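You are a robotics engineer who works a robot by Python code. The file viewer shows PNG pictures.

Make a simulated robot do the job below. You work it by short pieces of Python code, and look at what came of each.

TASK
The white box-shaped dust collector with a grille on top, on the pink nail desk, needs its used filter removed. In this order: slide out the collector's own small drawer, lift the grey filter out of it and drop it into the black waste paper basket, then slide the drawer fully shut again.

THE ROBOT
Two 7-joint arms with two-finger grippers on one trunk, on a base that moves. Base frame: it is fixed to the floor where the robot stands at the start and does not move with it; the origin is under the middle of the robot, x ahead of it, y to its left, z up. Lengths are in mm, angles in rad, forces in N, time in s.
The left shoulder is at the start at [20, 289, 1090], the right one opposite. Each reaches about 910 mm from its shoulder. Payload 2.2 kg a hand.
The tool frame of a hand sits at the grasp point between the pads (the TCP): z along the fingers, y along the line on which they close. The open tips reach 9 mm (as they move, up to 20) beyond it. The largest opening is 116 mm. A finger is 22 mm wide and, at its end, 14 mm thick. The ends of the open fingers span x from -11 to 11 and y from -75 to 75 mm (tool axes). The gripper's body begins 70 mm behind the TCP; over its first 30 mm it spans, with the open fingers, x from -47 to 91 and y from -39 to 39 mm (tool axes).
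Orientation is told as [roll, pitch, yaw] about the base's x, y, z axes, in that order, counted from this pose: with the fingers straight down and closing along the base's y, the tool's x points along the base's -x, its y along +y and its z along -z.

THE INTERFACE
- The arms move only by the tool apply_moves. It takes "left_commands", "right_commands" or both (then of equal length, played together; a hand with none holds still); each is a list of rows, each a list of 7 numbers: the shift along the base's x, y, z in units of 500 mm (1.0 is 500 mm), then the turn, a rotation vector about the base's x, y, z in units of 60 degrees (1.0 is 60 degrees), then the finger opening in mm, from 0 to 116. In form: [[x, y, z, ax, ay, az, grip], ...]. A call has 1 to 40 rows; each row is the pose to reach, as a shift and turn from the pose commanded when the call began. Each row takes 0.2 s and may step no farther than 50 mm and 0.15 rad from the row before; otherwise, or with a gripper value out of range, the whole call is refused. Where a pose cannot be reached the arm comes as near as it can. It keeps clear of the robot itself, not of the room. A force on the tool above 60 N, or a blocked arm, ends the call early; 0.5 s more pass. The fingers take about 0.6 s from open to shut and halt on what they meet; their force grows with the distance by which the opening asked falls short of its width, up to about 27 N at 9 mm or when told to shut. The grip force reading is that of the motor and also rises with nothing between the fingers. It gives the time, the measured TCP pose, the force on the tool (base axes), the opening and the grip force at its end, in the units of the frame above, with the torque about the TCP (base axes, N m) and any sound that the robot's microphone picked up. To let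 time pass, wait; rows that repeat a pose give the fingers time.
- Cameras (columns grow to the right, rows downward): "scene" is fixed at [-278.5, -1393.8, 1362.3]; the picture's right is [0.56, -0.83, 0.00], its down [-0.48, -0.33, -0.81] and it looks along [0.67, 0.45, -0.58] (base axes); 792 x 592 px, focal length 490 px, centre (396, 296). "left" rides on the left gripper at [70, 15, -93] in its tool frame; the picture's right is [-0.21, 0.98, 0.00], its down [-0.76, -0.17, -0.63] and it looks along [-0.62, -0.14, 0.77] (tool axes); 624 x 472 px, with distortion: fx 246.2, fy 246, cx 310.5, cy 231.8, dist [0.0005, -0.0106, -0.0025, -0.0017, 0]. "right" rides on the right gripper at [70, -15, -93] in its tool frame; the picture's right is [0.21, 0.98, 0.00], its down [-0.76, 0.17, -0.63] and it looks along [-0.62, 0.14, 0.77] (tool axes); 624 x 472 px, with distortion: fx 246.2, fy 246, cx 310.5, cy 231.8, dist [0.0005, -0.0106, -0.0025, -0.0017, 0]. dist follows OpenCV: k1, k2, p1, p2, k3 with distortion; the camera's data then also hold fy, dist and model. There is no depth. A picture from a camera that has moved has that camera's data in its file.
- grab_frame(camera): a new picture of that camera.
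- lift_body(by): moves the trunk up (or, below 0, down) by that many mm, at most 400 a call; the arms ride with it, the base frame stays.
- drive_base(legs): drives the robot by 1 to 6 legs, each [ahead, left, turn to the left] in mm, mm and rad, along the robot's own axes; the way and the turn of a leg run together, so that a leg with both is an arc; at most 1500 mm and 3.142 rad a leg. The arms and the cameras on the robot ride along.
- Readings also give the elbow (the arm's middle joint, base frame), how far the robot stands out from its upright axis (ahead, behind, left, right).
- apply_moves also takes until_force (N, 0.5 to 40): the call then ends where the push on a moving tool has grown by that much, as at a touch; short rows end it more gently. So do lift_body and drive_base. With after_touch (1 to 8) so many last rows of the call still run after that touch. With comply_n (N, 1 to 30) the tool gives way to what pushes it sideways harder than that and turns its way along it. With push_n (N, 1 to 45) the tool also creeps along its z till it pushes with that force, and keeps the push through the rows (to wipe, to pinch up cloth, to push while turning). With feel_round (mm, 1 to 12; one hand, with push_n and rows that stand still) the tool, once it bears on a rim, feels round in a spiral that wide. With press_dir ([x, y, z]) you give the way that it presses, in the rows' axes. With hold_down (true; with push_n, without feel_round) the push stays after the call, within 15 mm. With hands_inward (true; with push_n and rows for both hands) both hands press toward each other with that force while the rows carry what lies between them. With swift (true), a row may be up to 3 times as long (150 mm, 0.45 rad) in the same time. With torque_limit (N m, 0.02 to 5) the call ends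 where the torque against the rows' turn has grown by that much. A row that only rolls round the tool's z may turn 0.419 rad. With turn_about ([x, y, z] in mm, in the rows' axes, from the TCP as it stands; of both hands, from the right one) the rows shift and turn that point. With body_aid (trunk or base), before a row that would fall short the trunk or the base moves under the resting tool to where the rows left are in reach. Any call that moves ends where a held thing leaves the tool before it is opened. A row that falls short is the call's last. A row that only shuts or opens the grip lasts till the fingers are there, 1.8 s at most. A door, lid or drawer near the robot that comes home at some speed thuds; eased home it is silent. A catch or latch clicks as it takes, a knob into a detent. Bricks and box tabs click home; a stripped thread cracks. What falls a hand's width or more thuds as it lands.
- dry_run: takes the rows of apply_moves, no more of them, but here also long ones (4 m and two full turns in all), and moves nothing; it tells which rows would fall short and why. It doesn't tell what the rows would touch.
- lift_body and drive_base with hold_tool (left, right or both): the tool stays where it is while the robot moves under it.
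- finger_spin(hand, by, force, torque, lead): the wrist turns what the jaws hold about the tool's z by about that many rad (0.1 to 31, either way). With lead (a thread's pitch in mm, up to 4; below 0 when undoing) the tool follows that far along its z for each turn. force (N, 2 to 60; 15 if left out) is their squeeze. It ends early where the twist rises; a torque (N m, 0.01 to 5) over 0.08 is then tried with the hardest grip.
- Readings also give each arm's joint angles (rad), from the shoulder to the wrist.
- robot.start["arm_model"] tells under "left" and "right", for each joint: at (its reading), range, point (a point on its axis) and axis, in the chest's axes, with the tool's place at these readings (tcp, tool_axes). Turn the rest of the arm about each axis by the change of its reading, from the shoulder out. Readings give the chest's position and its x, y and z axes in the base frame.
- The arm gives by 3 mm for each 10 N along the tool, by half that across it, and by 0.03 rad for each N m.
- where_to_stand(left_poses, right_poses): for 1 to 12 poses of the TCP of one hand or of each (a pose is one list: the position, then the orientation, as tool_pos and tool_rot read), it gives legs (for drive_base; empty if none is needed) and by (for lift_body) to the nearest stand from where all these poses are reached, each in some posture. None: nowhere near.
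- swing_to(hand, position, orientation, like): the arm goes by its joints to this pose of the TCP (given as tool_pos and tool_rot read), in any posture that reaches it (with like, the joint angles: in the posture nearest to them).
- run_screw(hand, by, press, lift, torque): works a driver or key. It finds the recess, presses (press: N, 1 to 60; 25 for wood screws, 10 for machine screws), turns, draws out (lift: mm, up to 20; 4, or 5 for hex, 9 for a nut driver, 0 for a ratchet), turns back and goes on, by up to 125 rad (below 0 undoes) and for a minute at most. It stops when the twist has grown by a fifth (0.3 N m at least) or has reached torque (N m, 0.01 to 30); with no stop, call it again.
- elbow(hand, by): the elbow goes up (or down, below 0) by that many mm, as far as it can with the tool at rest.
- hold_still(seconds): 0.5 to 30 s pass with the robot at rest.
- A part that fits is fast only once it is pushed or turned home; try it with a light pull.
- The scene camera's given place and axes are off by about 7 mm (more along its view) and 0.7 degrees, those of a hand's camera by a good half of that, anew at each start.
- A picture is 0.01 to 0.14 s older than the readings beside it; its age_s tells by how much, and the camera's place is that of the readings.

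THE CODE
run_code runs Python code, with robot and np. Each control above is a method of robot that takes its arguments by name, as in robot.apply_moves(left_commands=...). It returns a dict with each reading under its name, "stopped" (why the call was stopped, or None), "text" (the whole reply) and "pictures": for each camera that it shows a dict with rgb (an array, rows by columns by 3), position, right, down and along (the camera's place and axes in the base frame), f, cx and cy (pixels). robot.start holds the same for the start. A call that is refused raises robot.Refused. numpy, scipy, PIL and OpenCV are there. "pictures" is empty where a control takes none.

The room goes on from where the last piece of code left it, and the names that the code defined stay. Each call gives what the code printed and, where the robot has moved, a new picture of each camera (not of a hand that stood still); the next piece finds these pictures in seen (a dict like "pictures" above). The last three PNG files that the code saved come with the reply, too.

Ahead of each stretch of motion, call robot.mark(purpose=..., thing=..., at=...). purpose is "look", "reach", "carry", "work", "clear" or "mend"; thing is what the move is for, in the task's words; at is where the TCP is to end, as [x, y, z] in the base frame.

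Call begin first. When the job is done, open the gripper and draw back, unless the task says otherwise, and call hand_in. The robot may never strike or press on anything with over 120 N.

Request:
begin()

```text
The code runs in /workdir/runs/start0.
t: 0.0
left_tool_pos: [562.0, 370.3, 963.2]
left_tool_rot: [-0.001, 0.003, 0.0]
left_contact_force: [0.6, -0.2, -1.2]
left_moment: [0.01, 0.03, -0.01]
left_width: 114.5
left_grasp_force: 0.2
left_joint angles: [2.461, 0.124, -0.086, 1.527, -0.052, -0.923, -0.113]
left_elbow: [271.3, 339.3, 1352.2]
right_tool_pos: [558.6, -177.7, 987.8]
right_tool_rot: [0.001, 0.002, 0.0]
right_contact_force: [0.0, -0.1, 0.1]
right_moment: [0.01, -0.01, 0.04]
right_width: 114.2
right_grasp_force: 0.0
right_joint angles: [2.45, 0.037, 0.349, 1.499, -0.295, -1.005, 0.412]
right_elbow: [275.0, -292.8, 1349.9]
trunk travel left (down, up): [-233.0, 257.0]
robot x, y, heading: [0.3, -5.1, 0.0]
stands out: [614.0, 274.0, 446.0, 354.0]
chest position: [5.3, 0.6, 1088.8]
chest axes: [[1.0, 0.0, -0.0046], [0.0, 1.0, -0.0009], [0.0046, 0.0009, 1.0]]
at 0 s; pictures: scene, right, left
```

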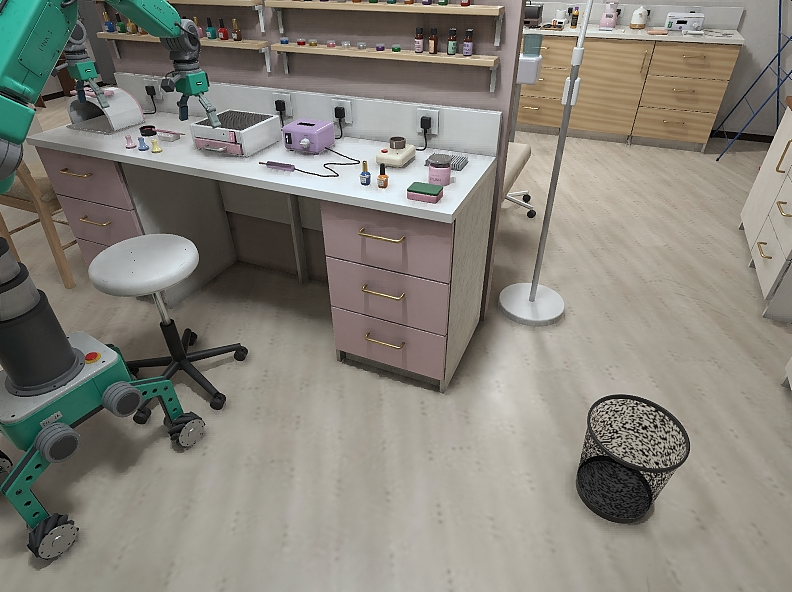

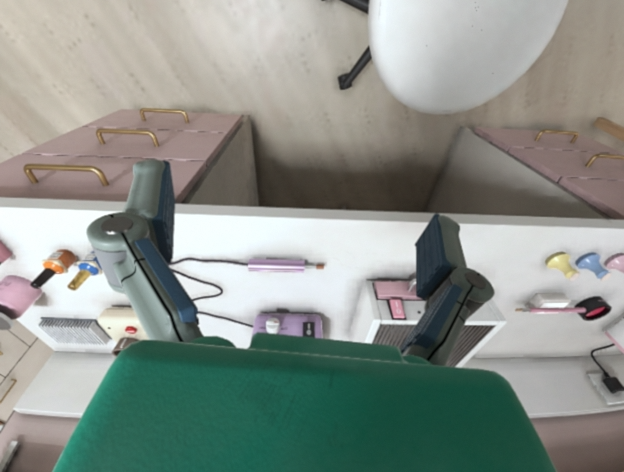

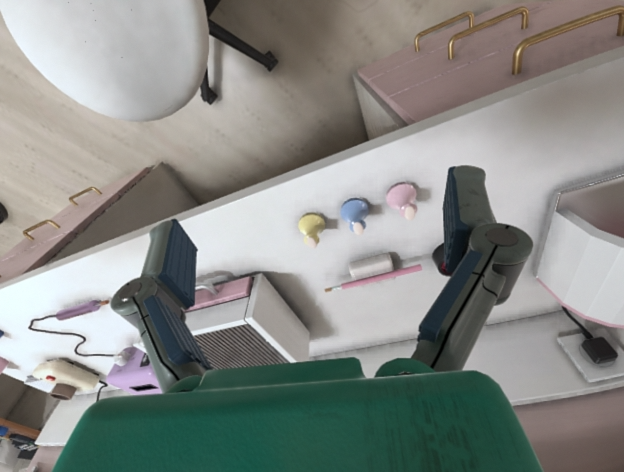

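```python
from PIL import Image
import cv2, os
S=robot.start
print(S.keys())
for k,p in S['pictures'].items():
    print(k,{a:b for a,b in p.items() if a!='rgb'})
print(S['arm_model'])
def crop(p,box,sc,name):
    im=Image.fromarray(p['rgb'] if isinstance(p,dict) else p).crop(box)
    im=im.resize((int(im.width*sc),int(im.height*sc)),Image.BICUBIC); im.save(name)
P0=S['pictures']
crop(P0['scene'],(160,80,340,190),6,'a.png')
crop(P0['right'],(330,240,530,380),5,'b.png')
crop(P0['left'],(140,240,340,390),5,'c.png')
```

```text
dict_keys(['stopped', 'text', 't', 'left_tool_pos', 'left_tool_rot', 'left_contact_force', 'left_moment', 'left_width', 'left_grasp_force', 'left_joint angles', 'left_elbow', 'right_tool_pos', 'right_tool_rot', 'right_contact_force', 'right_moment', 'right_width', 'right_grasp_force', 'right_joint angles', 'right_elbow', 'trunk travel left (down, up)', 'robot x, y, heading', 'stands out', 'chest position', 'chest axes', 'pictures', 'arm_model'])
scene {'position': array([ -278.5, -1393.8,  1362.3]), 'right': array([ 0.5582, -0.8297,  0.    ]), 'down': array([-0.484 , -0.3256, -0.8122]), 'along': array([ 0.6739,  0.4533, -0.5833]), 'f': 490.4, 'cx': 396.0, 'cy': 296.0, 'age_s': 0.029}
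right {'position': array([ 489.2, -195.1, 1079.8]), 'right': array([-2.158e-01,  9.764e-01, -2.000e-04]), 'down': array([0.7565, 0.1674, 0.6322]), 'along': array([ 0.6174,  0.1362, -0.7748]), 'f': 246.2, 'cx': 310.5, 'cy': 231.8, 'fy': 246.0, 'dist': array([ 0.0005, -0.0106, -0.0025, -0.0017,  0.    ]), 'model': 'radial', 'age_s': 0.035}
left {'position': array([ 492.7,  387.1, 1056. ]), 'right': array([ 2.147e-01,  9.767e-01, -5.000e-04]), 'down': array([ 0.7568, -0.166 ,  0.6322]), 'along': array([ 0.6174, -0.1361, -0.7748]), 'f': 246.2, 'cx': 310.5, 'cy': 231.8, 'fy': 246.0, 'dist': array([ 0.0005, -0.0106, -0.0025, -0.0017,  0.    ]), 'model': 'radial', 'age_s': 0.046}
{'left': {'at': [2.46161, 0.12374, -0.08517, 1.52646, -0.05201, -0.9238, -0.11275], 'range': [[-1.15192, 2.96706], [-0.40143, 2.56563], [-2.56563, 2.56563], [0.03491, 2.51327], [-2.86234, 2.86234], [-2.00713, 2.00713], [-3.00197, 3.00197]], 'point': [[15.0, 214.6, 1.3], [15.0, 287.6, 1.4], [82.7, 301.0, 86.0], [264.9, 334.9, 263.6], [369.0, 348.3, 224.6], [551.3, 369.0, 88.4], [551.7, 369.0, 33.4]], 'axis': [[0.0, -1.0, -0.0009], [-0.7804, -0.0006, 0.6252], [-0.6205, -0.1227, -0.7746], [-0.1433, 0.9888, -0.0418], [-0.7978, -0.0904, 0.5961], [0.1127, -0.9936, 0.0001], [-0.0083, -0.0008, 1.0]], 'slides': [False, False, False, False, False, False, False], 'tcp': [553.0, 369.1, -119.2], 'tool_axes': [[-1.0, -0.0001, -0.0083], [-0.0001, 1.0, 0.0008], [0.0083, 0.0008, -1.0]]}, 'right': {'at': [2.45009, 0.03613, 0.34941, 1.49889, -0.29461, -1.00548, 0.41207], 'range': [[-1.15192, 2.96706], [-0.40143, 2.56563], [-2.56563, 2.56563], [0.03491, 2.51327], [-2.86234, 2.86234], [-2.00713, 2.00713], [-3.00197, 3.00197]], 'point': [[15.0, -216.6, 0.9], [15.0, -289.6, 0.8], [84.2, -293.6, 85.2], [268.6, -292.3, 263.8],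 [370.3, -257.7, 232.3], [548.1, -180.3, 111.5], [548.6, -180.2, 56.5]], 'axis': [[0.0, -1.0, -0.0009], [0.7733, 0.0006, -0.6341], [0.6337, -0.0368, 0.7727], [-0.2431, 0.9388, 0.2441], [0.778, 0.339, -0.5289], [0.4008, -0.9161, 0.0024], [0.0083, 0.001, -1.0]], 'slides': [False, False, False, False, False, False, False], 'tcp': [549.8, -180.0, -96.1], 'tool_axes': [[-1.0, -0.0003, -0.0083], [-0.0003, 1.0, 0.001], [0.0083, 0.001, -1.0]]}}
at 0 s; pictures: a.png, b.png, c.png
```

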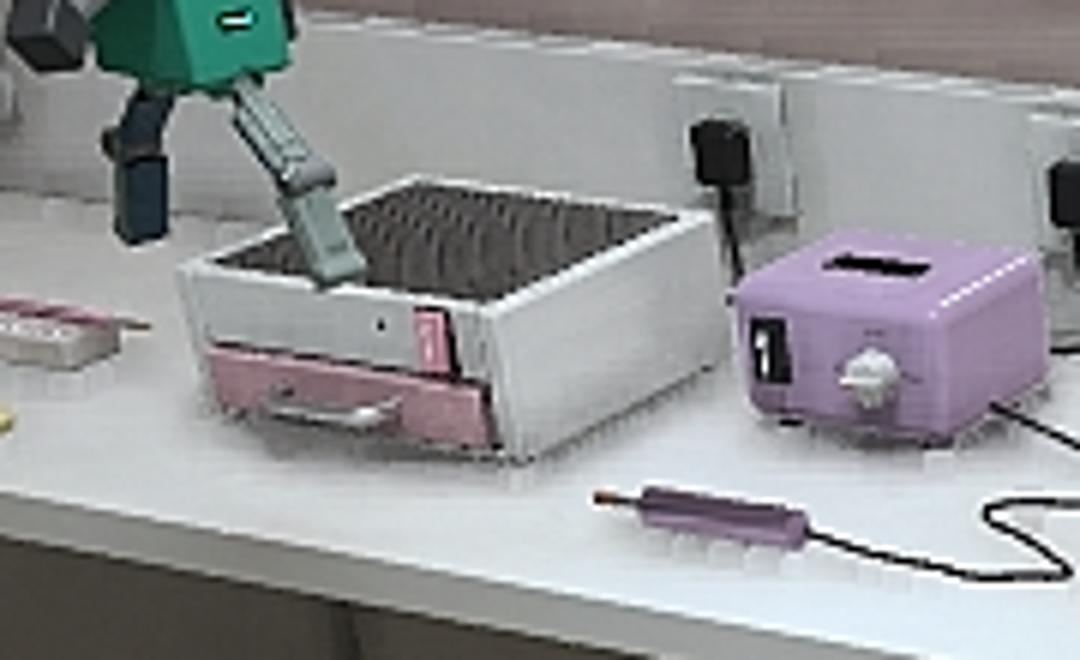

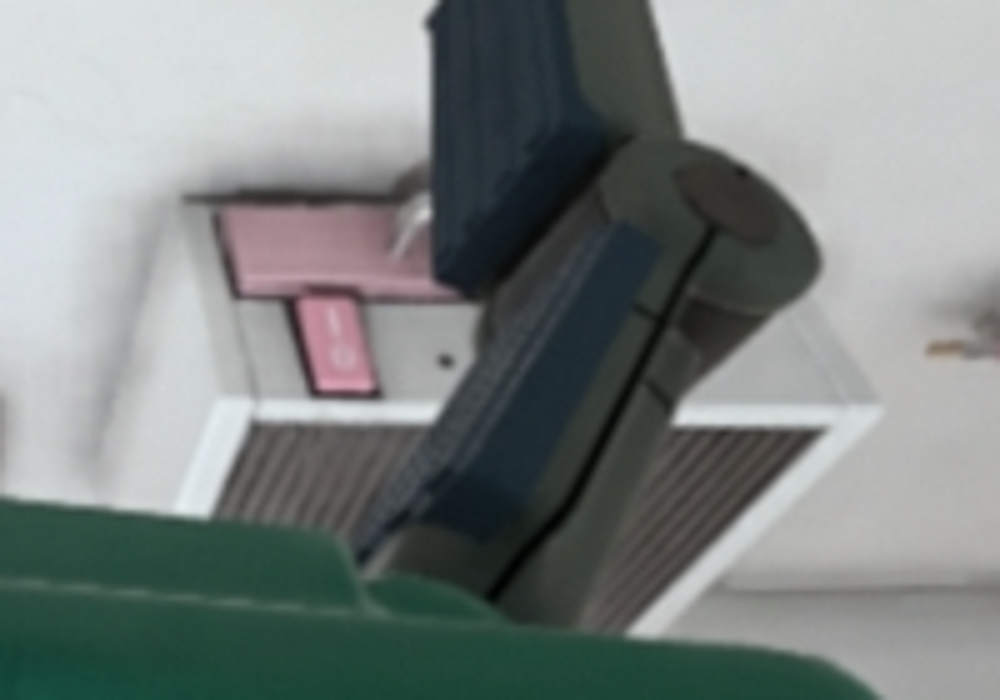

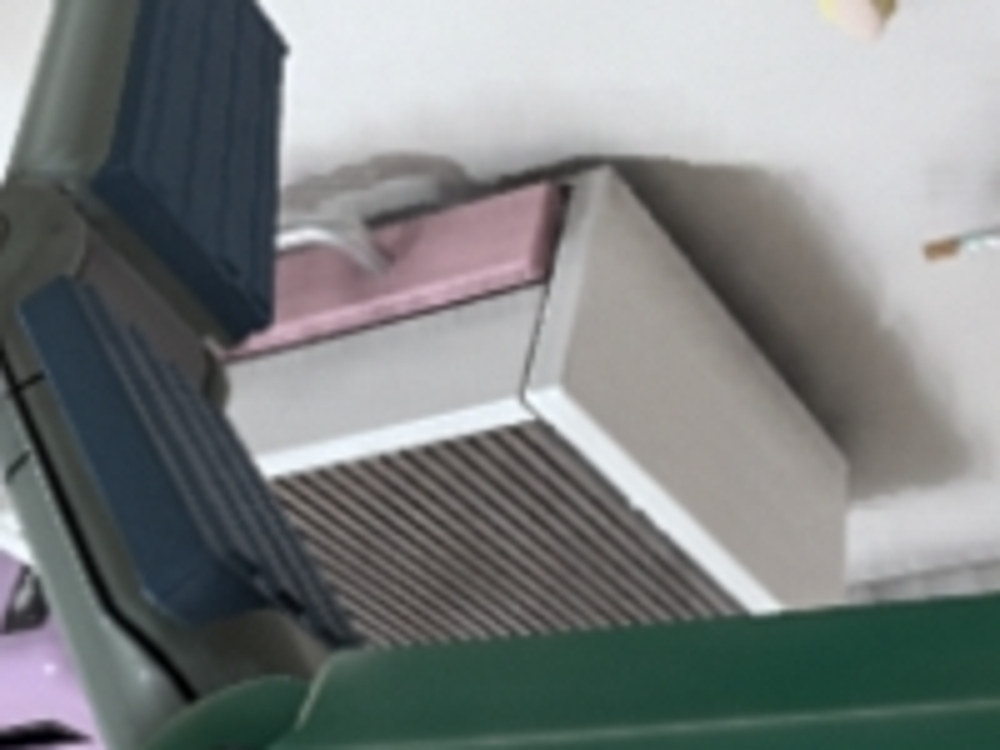

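```python
def ray(p,u,v):
    if 'dist' in p:
        K=np.array([[p['f'],0,p['cx']],[0,p['fy'],p['cy']],[0,0,1]])
        x,y=cv2.undistortPoints(np.array([[[u,v]]],float),K,np.array(p['dist']))[0,0]
    else: x,y=(u-p['cx'])/p['f'],(v-p['cy'])/p['f']
    d=np.array(p['right'])*x+np.array(p['down'])*y+np.array(p['along'])
    return np.array(p['position'],float),d/np.linalg.norm(d)
def proj(p,X):
    d=np.array(X,float)-p['position']; c=np.array([d@p['right'],d@p['down'],d@p['along']])
    if 'dist' in p:
        K=np.array([[p['f'],0,p['cx']],[0,p['fy'],p['cy']],[0,0,1]])
        return cv2.projectPoints(c[None],np.zeros(3),np.zeros(3),K,np.array(p['dist']))[0][0,0]
    return np.array([p['cx']+p['f']*c[0]/c[2],p['cy']+p['f']*c[1]/c[2]])
def tri(*obs):
    A=np.zeros((3,3));b=np.zeros(3);R=[ray(*o) for o in obs]
    for o,d in R:
        M=np.eye(3)-np.outer(d,d);A+=M;b+=M@o
    X=np.linalg.solve(A,b)
    return X.round(1),[round(float(np.linalg.norm(np.cross(X-o,d))),1) for o,d in R]
def onz(p,u,v,z):
    o,d=ray(p,u,v); return (o+d*(z-o[2])/d[2]).round(1)
sc,r,l=P0['scene'],P0['right'],P0['left']
def cs(u,v): return (sc,160+u/6-.5,80+v/6-.5)
def cr(u,v): return (r,330+u/5-.5,240+v/5-.5)
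def cl(u,v): return (l,140+u/5-.5,240+v/5-.5)
print('TFL',tri(cs(178,268),cr(882,406),cl(560,387)), tri(cr(882,406),cl(560,387)))
print('TFR',tri(cs(495,312),cr(222,398)))
print('BFR',tri(cs(522,460),cr(183,200)))
print('BFL',tri(cs(207,405),cl(610,166)))
print('brush',tri(cs(143,326),cr(938,349),cl(938,249)),tri(cr(938,349),cl(938,249)))
print('handle L',tri(cs(285,392),cl(380,265)))
print('handle R',tri(cs(392,408),cr(400,252)))
print('drill tip',tri(cs(602,497),(r,321,265)))
for z in (0,): print('basket base', [onz(sc,u,v,0) for u,v in [(577,487),(653,503),(620,523),(612,456)]])
crop(sc,(550,370,720,540),5,'a.png')
crop(sc,(0,200,300,592),3,'b.png')
```

```text
TFL (array([800. , 227.8, 842.6]), [9.1, 3.2, 6.2]) (array([800.7, 227.6, 847.6]), [1.6, 1.6])
TFR (array([843.6,  -1.3, 839.7]), [4.9, 4.9])
BFR (array([846.3,   2.1, 749.7]), [3.8, 3.8])
BFL (array([799. , 229.5, 755.3]), [5.9, 5.9])
brush (array([842.8, 340.7, 776.7]), [9.6, 3.1, 6.5]) (array([844.8, 339.5, 781.2]), [1.6, 1.6])
handle L (array([800.5, 148. , 781.1]), [8.6, 8.6])
handle R (array([827.5,  83.7, 773. ]), [7.4, 7.4])
drill tip (array([ 814.5, -101.3,  758.7]), [4.1, 4.1])
basket base [array([  768.5, -1363.1,     0. ]), array([  842.6, -1568.8,     0. ]), array([  722.5, -1502.3,     0. ]), array([  945. , -1423.3,     0. ])]
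at 0 s; pictures: a.png, b.png
```

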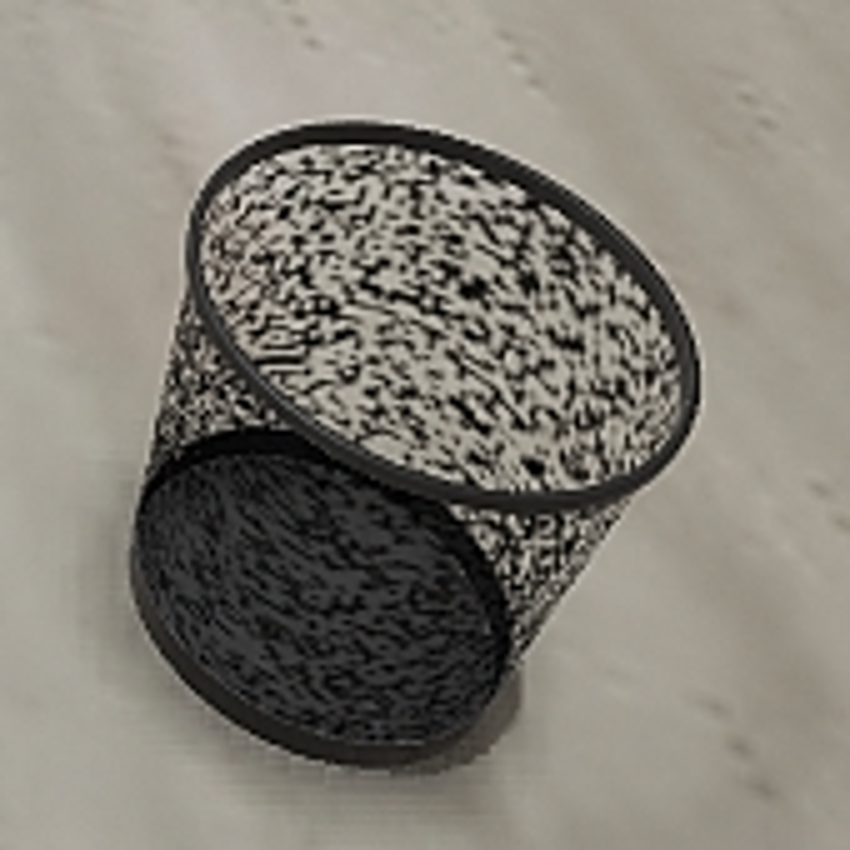

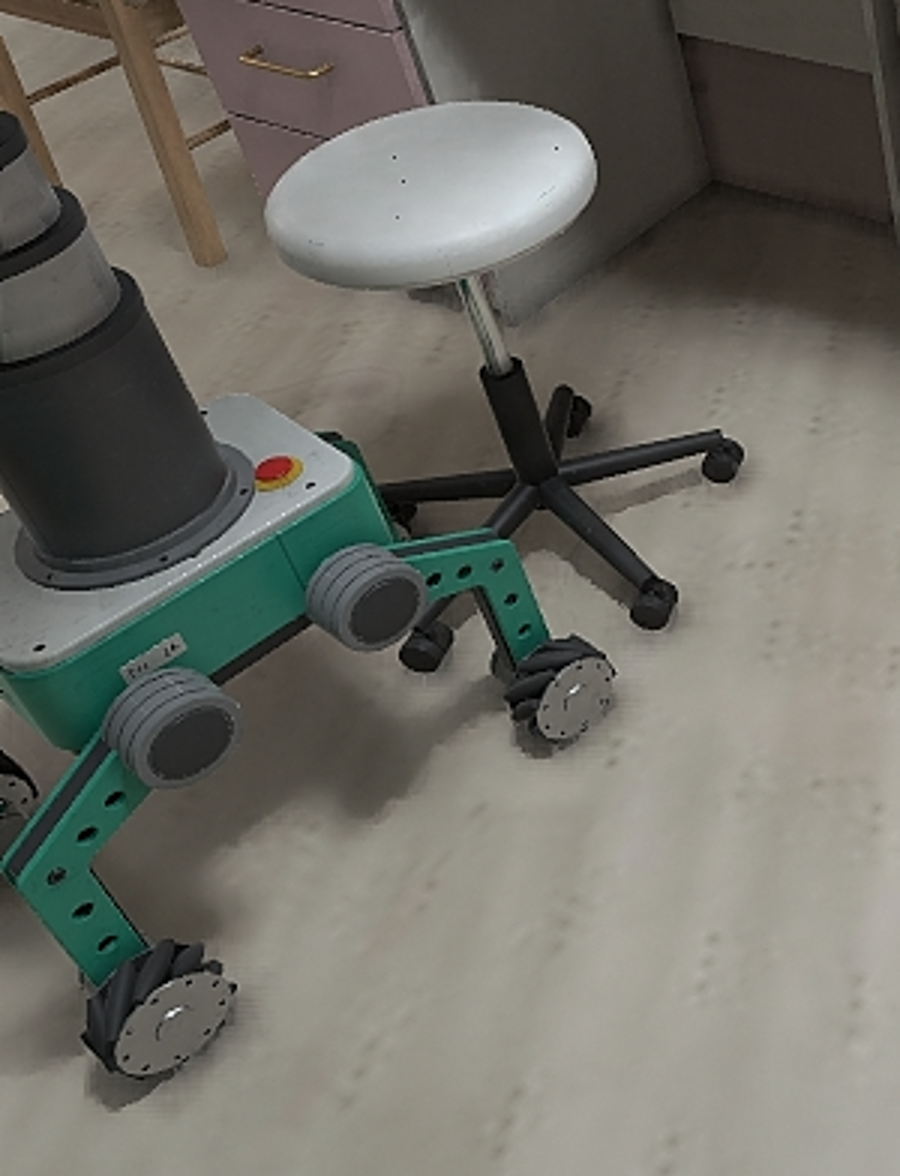

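```python
def fl(u,v,z=0): return onz(sc,u/3,200+v/3,z)
print('casters',[fl(*a,25) for a in [(425,648),(653,605),(722,460),(575,415),(398,518)]])
print('stool centre',fl(537,485,90))
print('wheels',fl(573,697,60),fl(174,1018,60))
print('desk foot',onz(sc,443,393,0),onz(sc,337,362,0),onz(sc,480,322,0), onz(sc,168,308,0))
print('desk top', [onz(sc,*a,750) for a in [(453,214),(27,138),(496,157)]])
print('desk edge r', [onz(r,*a,750) for a in [(20,207),(200,214),(400,220),(600,228)]])
print('desk edge l', [onz(l,*a,750) for a in [(20,281),(200,214),(400,137),(600,62)]])
print('lamp',onz(sc,532,305,20))
print('seat',tri((sc,144,259),(r,468,8),(l,105,20)))
# top-down map
def topdown(p,z,xr,yr,res):
    xs=np.arange(xr[1],xr[0],-res); ys=np.arange(yr[1],yr[0],-res)
    X,Y=np.meshgrid(xs,ys,indexing='ij')
    D=np.stack([X,Y,np.full(X.shape,z)],-1)-p['position']
    cz=D@p['along']; x=(D@p['right'])/cz; y=(D@p['down'])/cz
    if 'dist' in p:
        k1,k2,p1,p2,k3=p['dist']; r2=x*x+y*y; f=1+k1*r2+k2*r2*r2
        x,y=x*f+2*p1*x*y+p2*(r2+2*x*x), y*f+p1*(r2+2*y*y)+2*p2*x*y
        cz=np.where(r2>3.5,-1,cz)
    u=p['cx']+p['f']*x; v=p['cy']+p.get('fy',p['f'])*y
    u[cz<=0]=-10
    return cv2.remap(np.ascontiguousarray(p['rgb']),u.astype(np.float32),v.astype(np.float32),cv2.INTER_CUBIC)
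def grid(im,xr,yr,res,step):
    im=im.copy()
    for x in range(int(np.ceil(xr[0]/step))*step,int(xr[1]),step):
        v=int((xr[1]-x)/res); cv2.line(im,(0,v),(im.shape[1],v),(255,255,0),1); cv2.putText(im,str(x),(2,v-2),0,.4,(255,0,0),1)
    for y in range(int(np.ceil(yr[0]/step))*step,int(yr[1]),step):
        u=int((yr[1]-y)/res); cv2.line(im,(u,0),(u,im.shape[0]),(255,255,0),1); cv2.putText(im,str(y),(u+2,12),0,.4,(255,0,0),1)
    return im
xr,yr=(-600,1600),(-2200,800)
Image.fromarray(grid(topdown(sc,0,xr,yr,2.5),xr,yr,2.5,200)).save('a.png')
# basket fit
from scipy.optimize import least_squares
top=[(186,255),(215,175),(280,130),(360,120),(450,135),(540,172),(620,232),(680,310),(700,385),(680,460),(620,503),(530,511),(440,500),(340,460),(260,400),(205,325)]
bot=[(131,550),(145,620),(190,682),(260,737),(350,765),(440,755),(500,700)]
def res(q):
    cx,cy,r0,r1,h=q
    e=[np.hypot(*(onz(sc,550+u/5-.5,370+v/5-.5,0)[:2]-[cx,cy]))-r0 for u,v in bot]
    for u,v in top:
        o,d=ray(sc,550+u/5-.5,370+v/5-.5); X=o+d*(h-o[2])/d[2]; e.append(np.hypot(X[0]-cx,X[1]-cy)-r1)
    return e
f=least_squares(res,[820,-1460,110,130,280]); print(f.x,np.round(f.fun,1))
```

```text
casters [array([176.3, -19.1,  25. ]), array([ 368.1, -186. ,   25. ]), array([590. , -56.9,  25. ]), array([539.2, 184. ,  25. ]), array([283.5, 202.7,  25. ])]
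stool centre [387.2  34.4  90. ]
wheels [ 214.  -251.6   60. ] [-213.8 -253.5   60. ]
desk foot [ 878.2 -827.3    0. ] [ 786.8 -392.1    0. ] [1339.3 -754.5    0. ] [630.6 483.2   0. ]
desk top [array([ 843.1, -831. ,  750. ]), array([501.7, 857.5, 750. ]), array([1325.4, -741.1,  750. ])]
desk edge r [array([ 804.8, -608.7,  750. ]), array([ 754.5, -321. ,  750. ]), array([695.2,   3.1, 750. ]), array([635.5, 359.2, 750. ])]
desk edge l [array([ 738.7, -252.5,  750. ]), array([667. , 177.5, 750. ]), array([614.2, 472.2, 750. ]), array([577.4, 682.8, 750. ])]
lamp [1561.1 -906.4   20. ]
seat (array([401.5,  58.4, 523.7]), [0.3, 2.0, 1.7])
[  822.58411938 -1452.71194      109.36484294   133.25052729
   275.67176947] [-3.9 -1.5 -0.9  1.7  1.   0.9  2.6 -0.8 -2.5  0.9  2.   2.1  2.1 -0.5
 -2.4 -3.6 -1.5 -0.1 -2.1  0.6  2.6  2.5  0.7]
at 0 s; pictures: a.png
```

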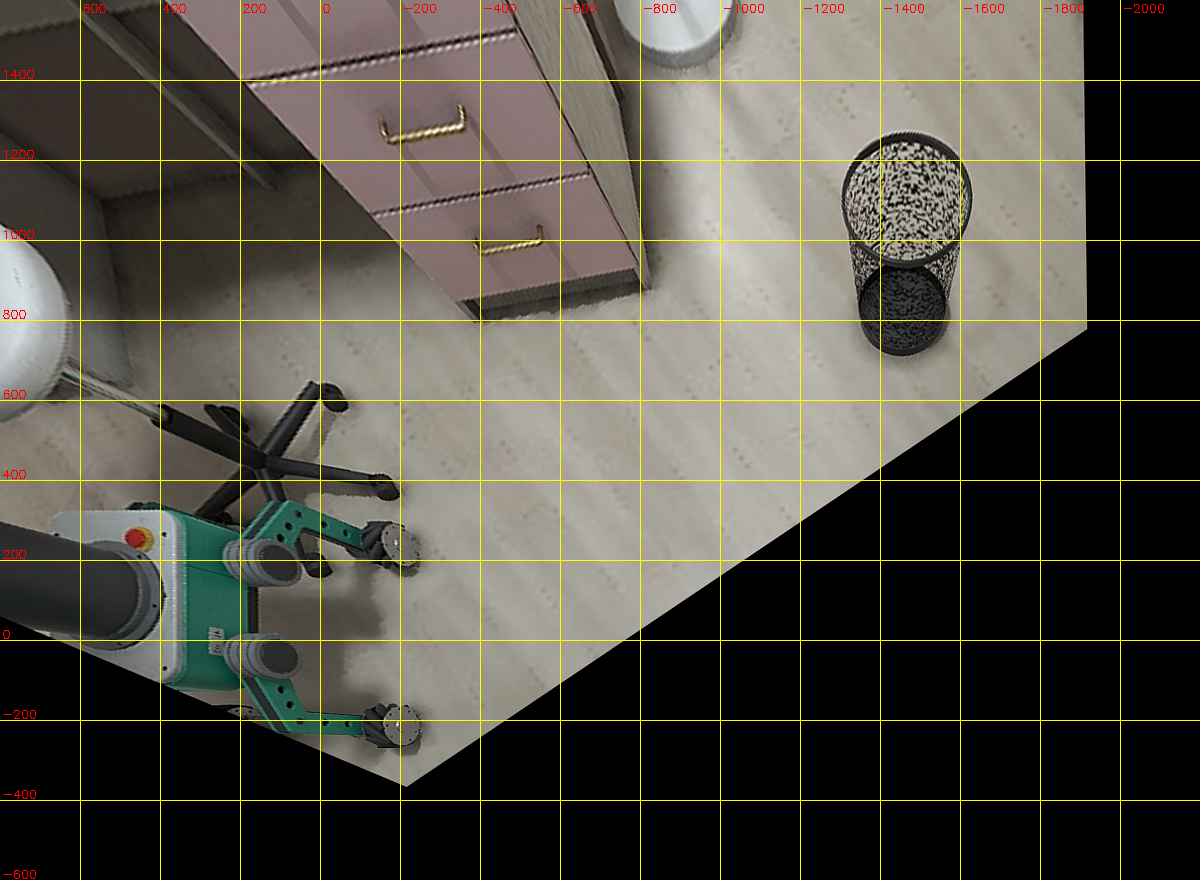

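```python
from scipy.spatial.transform import Rotation as Ro, Slerp
R0=np.diag([-1.,1,-1])
def RR(rpy): return Ro.from_euler('xyz',rpy)
last=dict(S)
def upd(res):
    global last
    last={**last,**res}; return res
def rows_to(hand,wps,step=35,rstep=0.11,start=None,ease=True):
    # wps: list of (pos,rpy,grip); returns rows along the polyline
    p0=np.array(last[hand+'_tool_pos']) if start is None else np.array(start[0]); q0=RR(last[hand+'_tool_rot'] if start is None else start[1])
    g=GR[hand]; rows=[]; p,q=p0,q0
    for pos,rpy,gr in wps:
        pos=np.array(pos,float); q1=RR(rpy)
        n=max(1,int(np.ceil(max(np.linalg.norm(pos-p)/step,(q1*q.inv()).magnitude()/rstep))))
        sl=Slerp([0,1],Ro.concatenate([q,q1]))
        for i in range(1,n+1):
            t=i/n
            rows.append(list((p+(pos-p)*t-p0)/500)+list((sl(t)*q0.inv()).as_rotvec()/(np.pi/3))+[g+(gr-g)*t])
        p,q,g=pos,q1,gr
    return [[float(a) for a in r_] for r_ in rows]
GR={'left':114.5,'right':114.2}
def go(hand,wps,step=35,rstep=0.11,**kw):
    rows=rows_to(hand,wps,step,rstep)
    res=upd(robot.apply_moves(**{hand+'_commands':rows},**kw)); GR[hand]=rows[-1][-1]
    print(res['text']); return res
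yaw=np.radians(10.5)
for pit in (30,38,45):
    d=robot.dry_run(left_commands=rows_to('left',[([700,95,880],[0,-np.radians(pit),yaw],100),([795,112,780],[0,-np.radians(pit),yaw],100)]))
    print(pit,d['text'])
    print(robot.where_to_stand(left_poses=[[795,112,780,0,-np.radians(pit),yaw]])['text'])
```

```text
30 left hand would fall short: row 14 (row 14: the arm is stretched; short by 9.0 mm and 0.0 rad; the last pose is in reach with the trunk moved by -50.0 mm; with body_aid the robot looks for a place from which the rows are in reach)
legs: [[0.0, -150.0, 0.0], [0.0, 0.0, -0.524]]
by: 0.0
38 every row is in reach
legs: [[0.0, -150.0, 0.0], [0.0, 0.0, -0.524]]
by: 0.0
45 every row is in reach
legs: [[0.0, -150.0, 0.0], [0.0, 0.0, -0.524]]
by: 0.0
at 0 s; pictures: scene
```

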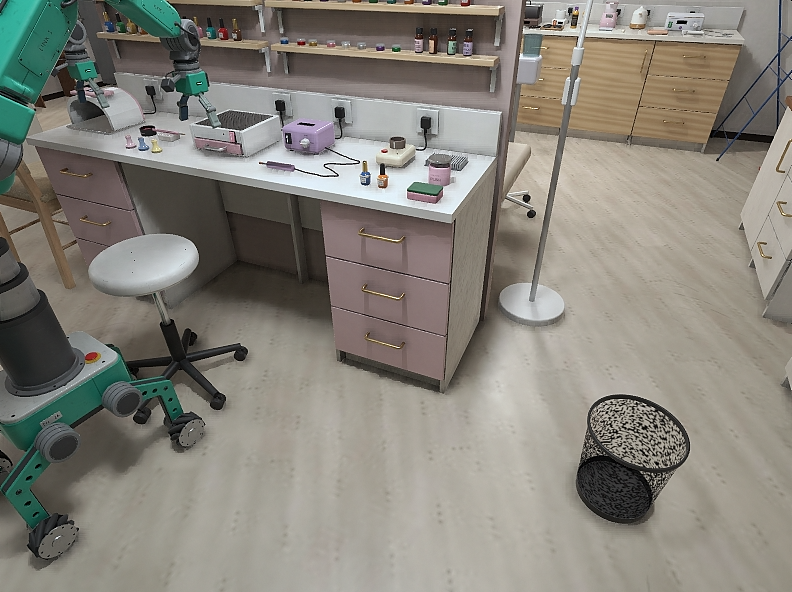

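```python
robot.mark(purpose='reach',thing="the dust collector's drawer handle",at=[725,99,865])
res1=go('left',[([725,99,865],[0,-np.radians(28),yaw],110)])
```

```text
t: 3.3
left_tool_pos: [722.7, 97.4, 868.0]
left_tool_rot: [0.003, -0.49, 0.187]
left_contact_force: [-0.9, 0.4, -0.4]
left_moment: [-0.02, 0.03, 0.01]
left_width: 108.5
left_grasp_force: 0.1
left_joint angles: [2.046, -0.374, 0.012, 1.049, -0.188, -0.552, 0.703]
left_elbow: [333.9, 155.5, 1219.3]
right_tool_pos: [558.9, -179.7, 985.6]
right_tool_rot: [0.001, 0.002, 0.0]
right_contact_force: [-0.3, 0.2, -0.2]
right_moment: [0.02, -0.03, -0.02]
right_width: 114.2
right_grasp_force: 0.2
right_joint angles: [2.45, 0.035, 0.349, 1.501, -0.295, -1.005, 0.412]
right_elbow: [275.0, -292.8, 1349.9]
left joints allow a turn about the tool's z of: [4.189, 0.0]
trunk travel left (down, up): [-233.0, 257.0]
robot x, y, heading: [0.3, -5.1, 0.0]
stands out: [750.0, 274.0, 362.0, 356.0]
chest position: [4.7, -0.1, 1089.3]
chest axes: [[1.0, 0.0, -0.0051], [0.0, 1.0, 0.001], [0.0051, -0.001, 1.0]]
at 3 s; pictures: scene, left
```

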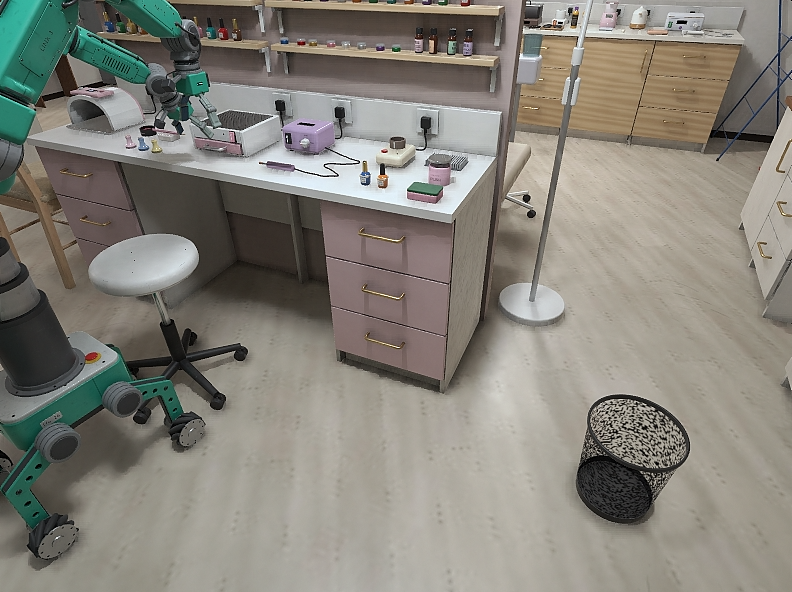

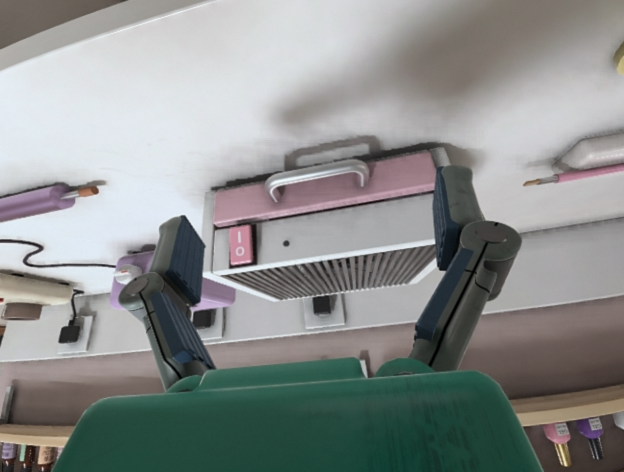

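```python
L1=seen['left']
crop(L1,(190,130,470,320),4,'a.png')
crop(L1,(250,140,390,220),8,'b.png')
crop(l,(185,260,275,330),12,'c.png')
```

```text
at 3 s; pictures: a.png, b.png, c.png
```

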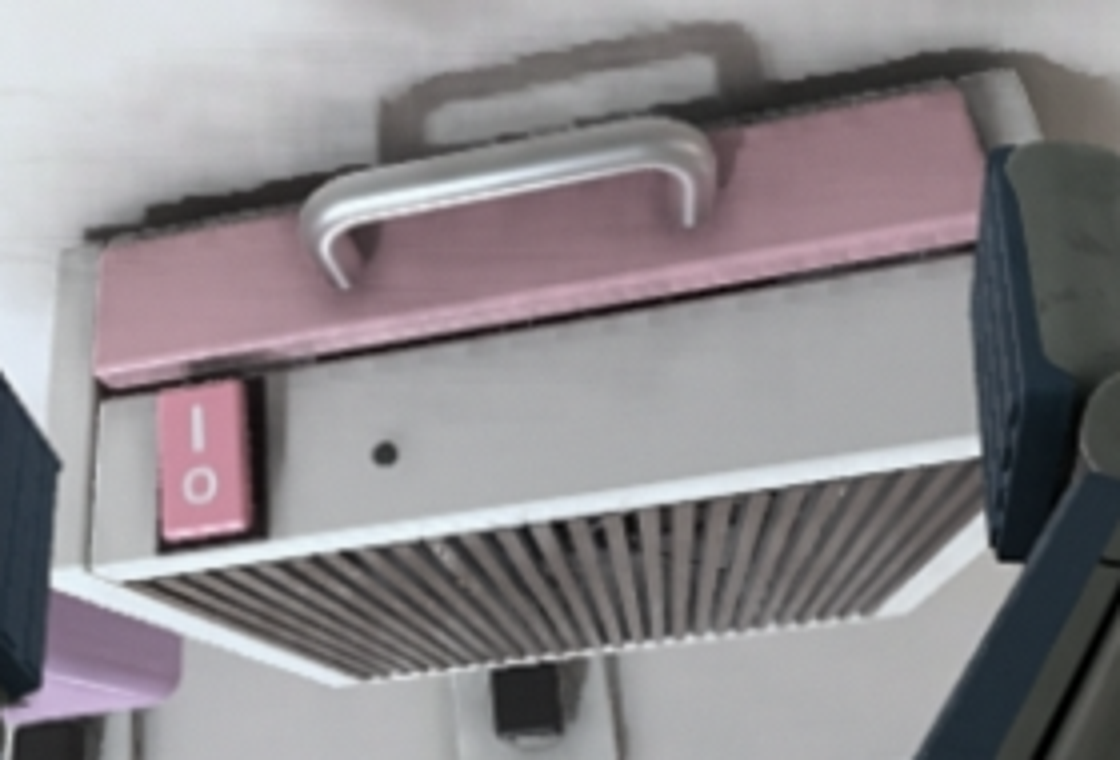

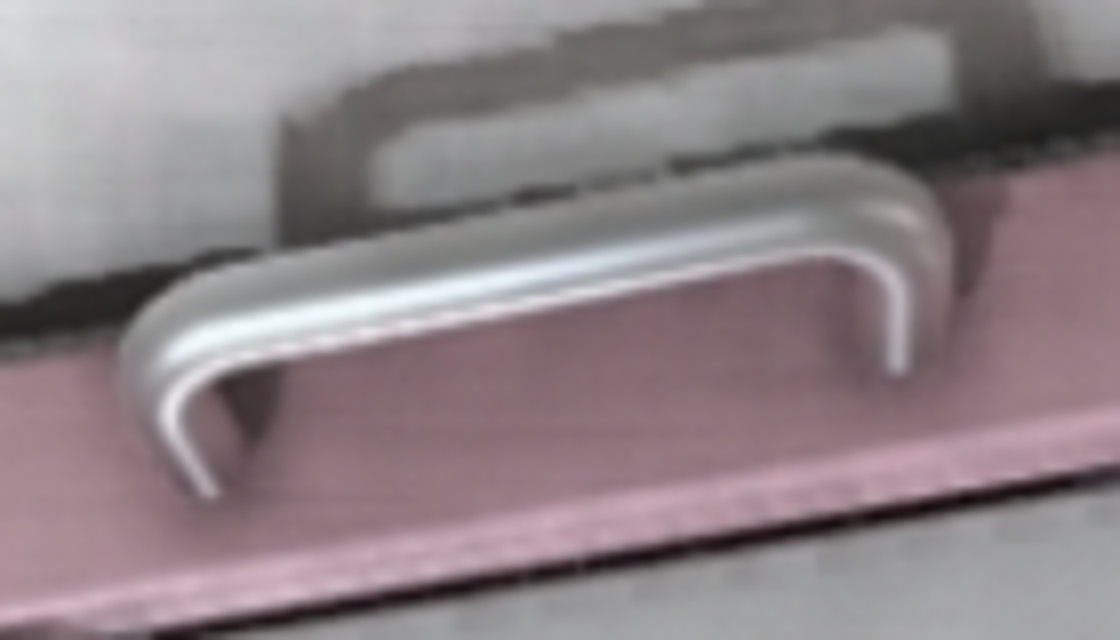

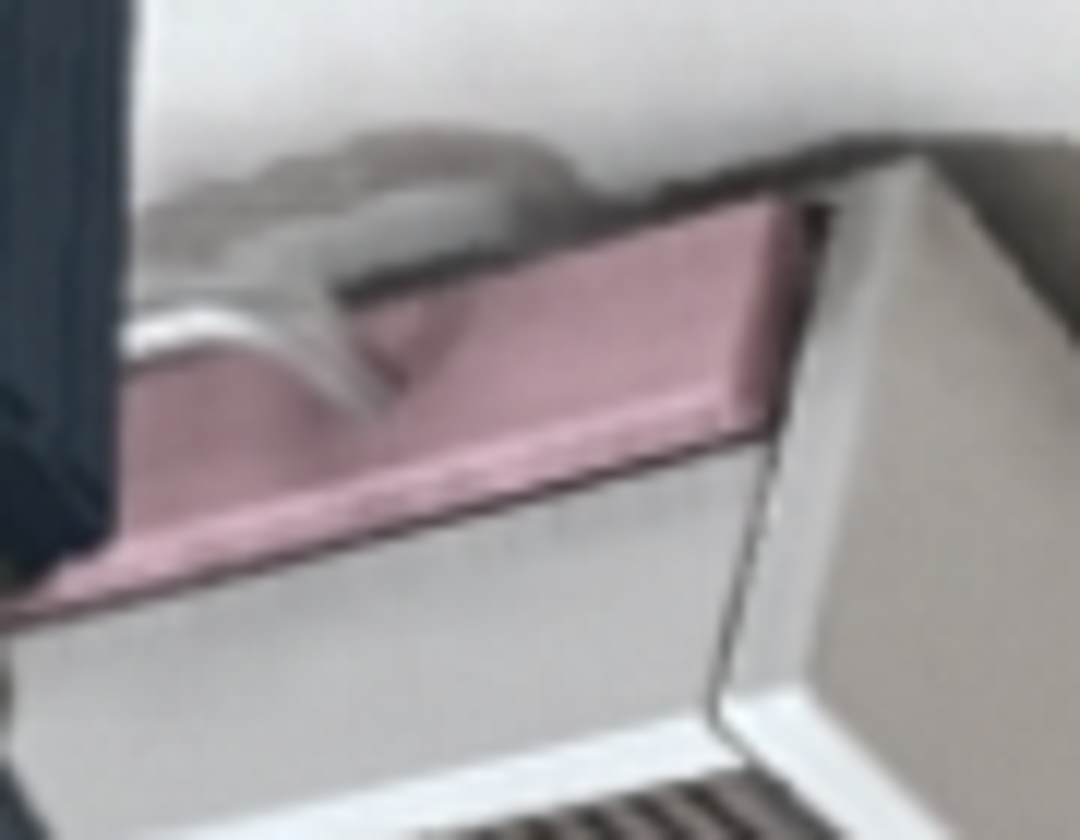

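```python
def c1(u,v): return (L1,190+u/4-.5,130+v/4-.5)
def c1b(u,v): return (L1,250+u/8-.5,140+v/8-.5)
def cl2(u,v): return (l,185+u/12-.5,260+v/12-.5)
print('BFL',tri(c1(1015,68),cl2(918,155)))
print('drawer BL',tri(c1(958,84),cl2(775,200)))
print('postL',tri(c1b(895,355),cl2(372,400)))
print('postR',tri(c1b(215,478),cr(401,252)))
print('TFR',tri(c1(48,572),cr(222,398)))
print('BFR',tri(c1(62,250),cr(183,203)))
print('led',tri(c1(385,453),cr(446,360)))
print('drawer TR',tri(c1(97,372),cr(236,288)))
print('brush',tri((L1,526,183),cl(930,251)),tri((L1,526,183),cr(930,349)))
print('back top R',onz(*c1(338,687),846),'back top L',onz(*c1(905,612),846), tri(c1(338,687),cs(718,212)),tri(c1(905,612),cs(412,176)))
print('back bottom L',onz(*cl(848,465),757))
for z in (776,779,782):
    print(z,[onz(*c1b(*a),z) for a in [(260,305),(520,255),(800,205),(895,355),(215,478)]])
xr,yr=(720,900),(-30,260)
Image.fromarray(grid(topdown(L1,779,xr,yr,.25),xr,yr,.25,20)).save('a.png')
```

```text
BFL (array([796.5, 231.1, 766.6]), [1.3, 1.3])
drawer BL (array([791.4, 212.6, 775. ]), [0.4, 0.4])
postL (array([802.7, 150.1, 793.9]), [2.1, 2.1])
postR (array([820.4,  71. , 790.9]), [2.1, 2.1])
TFR (array([842. ,  -4.5, 849.1]), [2.2, 2.2])
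BFR (array([839.2,  -4.9, 764. ]), [1.1, 1.1])
led (array([824.5,  76.4, 834.3]), [2.4, 2.4])
drawer TR (array([836.2,   7.5, 803.4]), [0.2, 0.2])
brush (array([839. , 337.6, 789.5]), [1.1, 1.1]) (array([841.6, 335.8, 785.7]), [5.0, 5.0])
back top R [1105.1   26.7  846. ] back top L [1064.9  289.6  846. ] (array([1052. ,   32.2,  846.3]), [7.4, 7.4]) (array([1000.2,  258.6,  847.5]), [9.0, 9.0])
back bottom L [1030.8  265.5  757. ]
776 [array([811.3,  79. , 776. ]), array([806.1, 109.7, 776. ]), array([801.5, 142. , 776. ]), array([834.1, 159.1, 776. ]), array([848.9,  68.7, 776. ])]
779 [array([807.1,  79.3, 779. ]), array([802.1, 109.4, 779. ]), array([797.5, 140.9, 779. ]), array([829.5, 157.7, 779. ]), array([844. ,  69.2, 779. ])]
782 [array([803. ,  79.6, 782. ]), array([798.1, 109. , 782. ]), array([793.6, 139.8, 782. ]), array([824.9, 156.3, 782. ]), array([839.1,  69.7, 782. ])]
at 3 s; pictures: a.png
```

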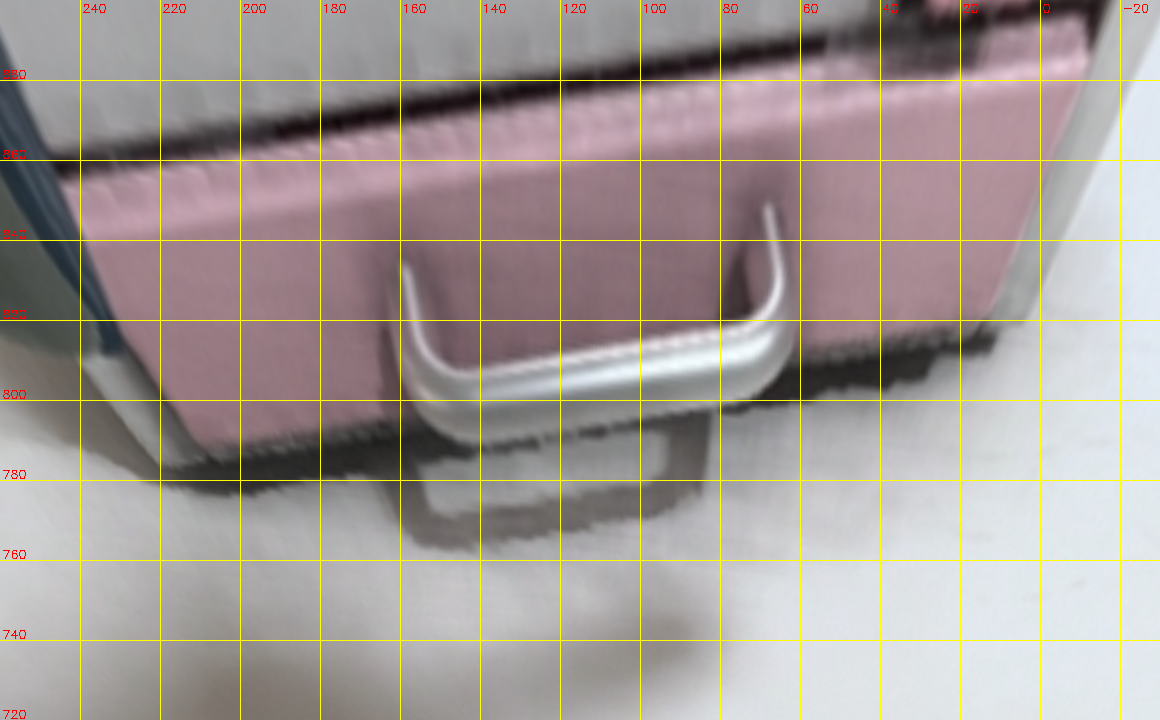

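```python
yaw=np.radians(9.7); U=np.array([np.cos(yaw),np.sin(yaw),0]); V=np.array([-np.sin(yaw),np.cos(yaw),0]); Z=np.array([0,0,1.])
rp=[0,-np.radians(38),yaw]
tz=(RR(rp).as_matrix()@R0)[:,2]
G=np.array([811.5,110.5,791])-22*U
pre=G-40*tz
robot.mark(purpose='reach',thing="the dust collector's drawer handle",at=pre.tolist())
res2=go('left',[(pre,rp,116)],step=22)
```

```text
t: 4.5
left_tool_pos: [765.0, 103.2, 822.3]
left_tool_rot: [-0.003, -0.663, 0.166]
left_contact_force: [-0.6, 0.0, 0.2]
left_moment: [-0.03, 0.0, -0.04]
left_width: 114.5
left_grasp_force: 0.0
left_joint angles: [1.869, -0.377, -0.054, 0.913, -0.461, -0.394, 0.939]
left_elbow: [354.5, 155.1, 1162.3]
right_tool_pos: [558.9, -179.6, 985.7]
right_tool_rot: [0.001, 0.002, 0.0]
right_contact_force: [0.5, 0.2, 0.0]
right_moment: [0.02, -0.01, 0.01]
right_width: 114.2
right_grasp_force: 0.1
right_joint angles: [2.45, 0.035, 0.349, 1.501, -0.295, -1.005, 0.414]
right_elbow: [275.0, -292.8, 1349.9]
left joints allow a turn about the tool's z of: [4.189, -0.349]
trunk travel left (down, up): [-233.0, 257.0]
robot x, y, heading: [0.3, -5.1, 0.0]
stands out: [792.0, 274.0, 362.0, 356.0]
chest position: [4.8, -0.1, 1089.3]
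chest axes: [[1.0, 0.0, -0.0051], [0.0, 1.0, 0.0009], [0.0051, -0.0009, 1.0]]
at 5 s; pictures: scene, left
```

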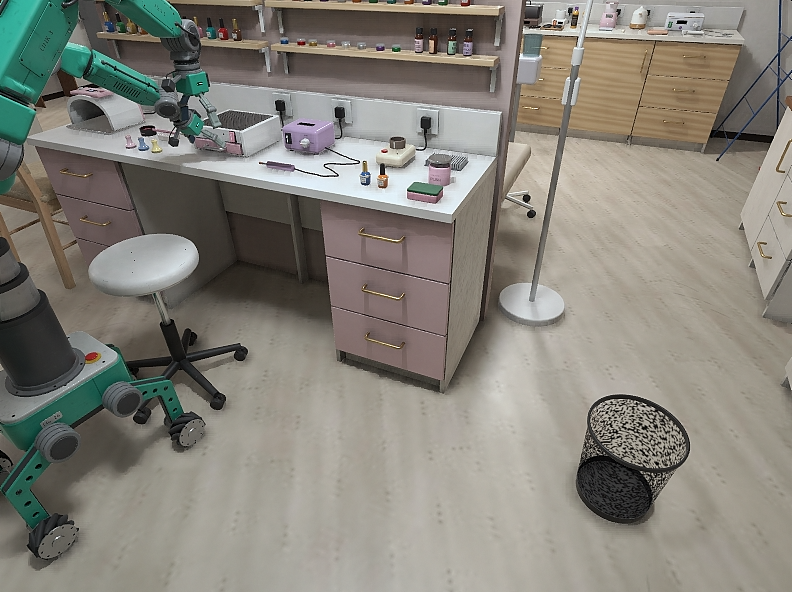

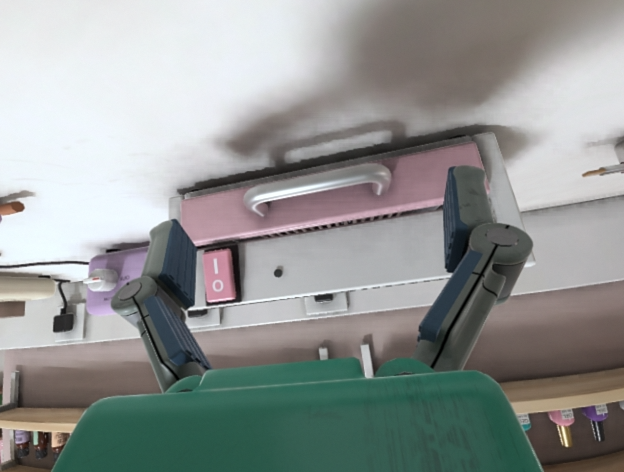

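```python
L2=seen['left']
crop(L2,(160,120,540,330),3,'a.png')
crop(L2,(235,150,405,230),7,'b.png')
print('led',tri(c1(385,453),(L2,278.3,273)))
print('BFL',tri(c1(1015,68),(L2,493,131.5)),tri(c1(1015,68),(L2,493,131.5),cl2(918,155)))
print('BFR',tri(c1(62,250),(L2,169,198)))
print('postL',tri(c1b(897,372),(L2,379,195)),'postR',tri(c1b(213,495),(L2,262,215)))
xr,yr=(760,840),(40,180)
ims=[np.hstack([grid(topdown(p,z,xr,yr,.25),xr,yr,.25,20) for p in (L1,L2)]) for z in (786,789,792)]
Image.fromarray(np.vstack(ims)).save('c.png')
```

```text
led (array([819.3,  78.8, 839. ]), [1.1, 1.1])
BFL (array([791.8, 228.1, 771. ]), [1.1, 1.1]) (array([795.3, 231.5, 767.8]), [1.7, 1.0, 1.3])
BFR (array([835.9,  -2.6, 767.9]), [0.4, 0.4])
postL (array([798.2, 149. , 801.1]), [1.1, 1.1]) postR (array([817.4,  72.2, 797.7]), [0.6, 0.6])
at 5 s; pictures: a.png, b.png, c.png
```

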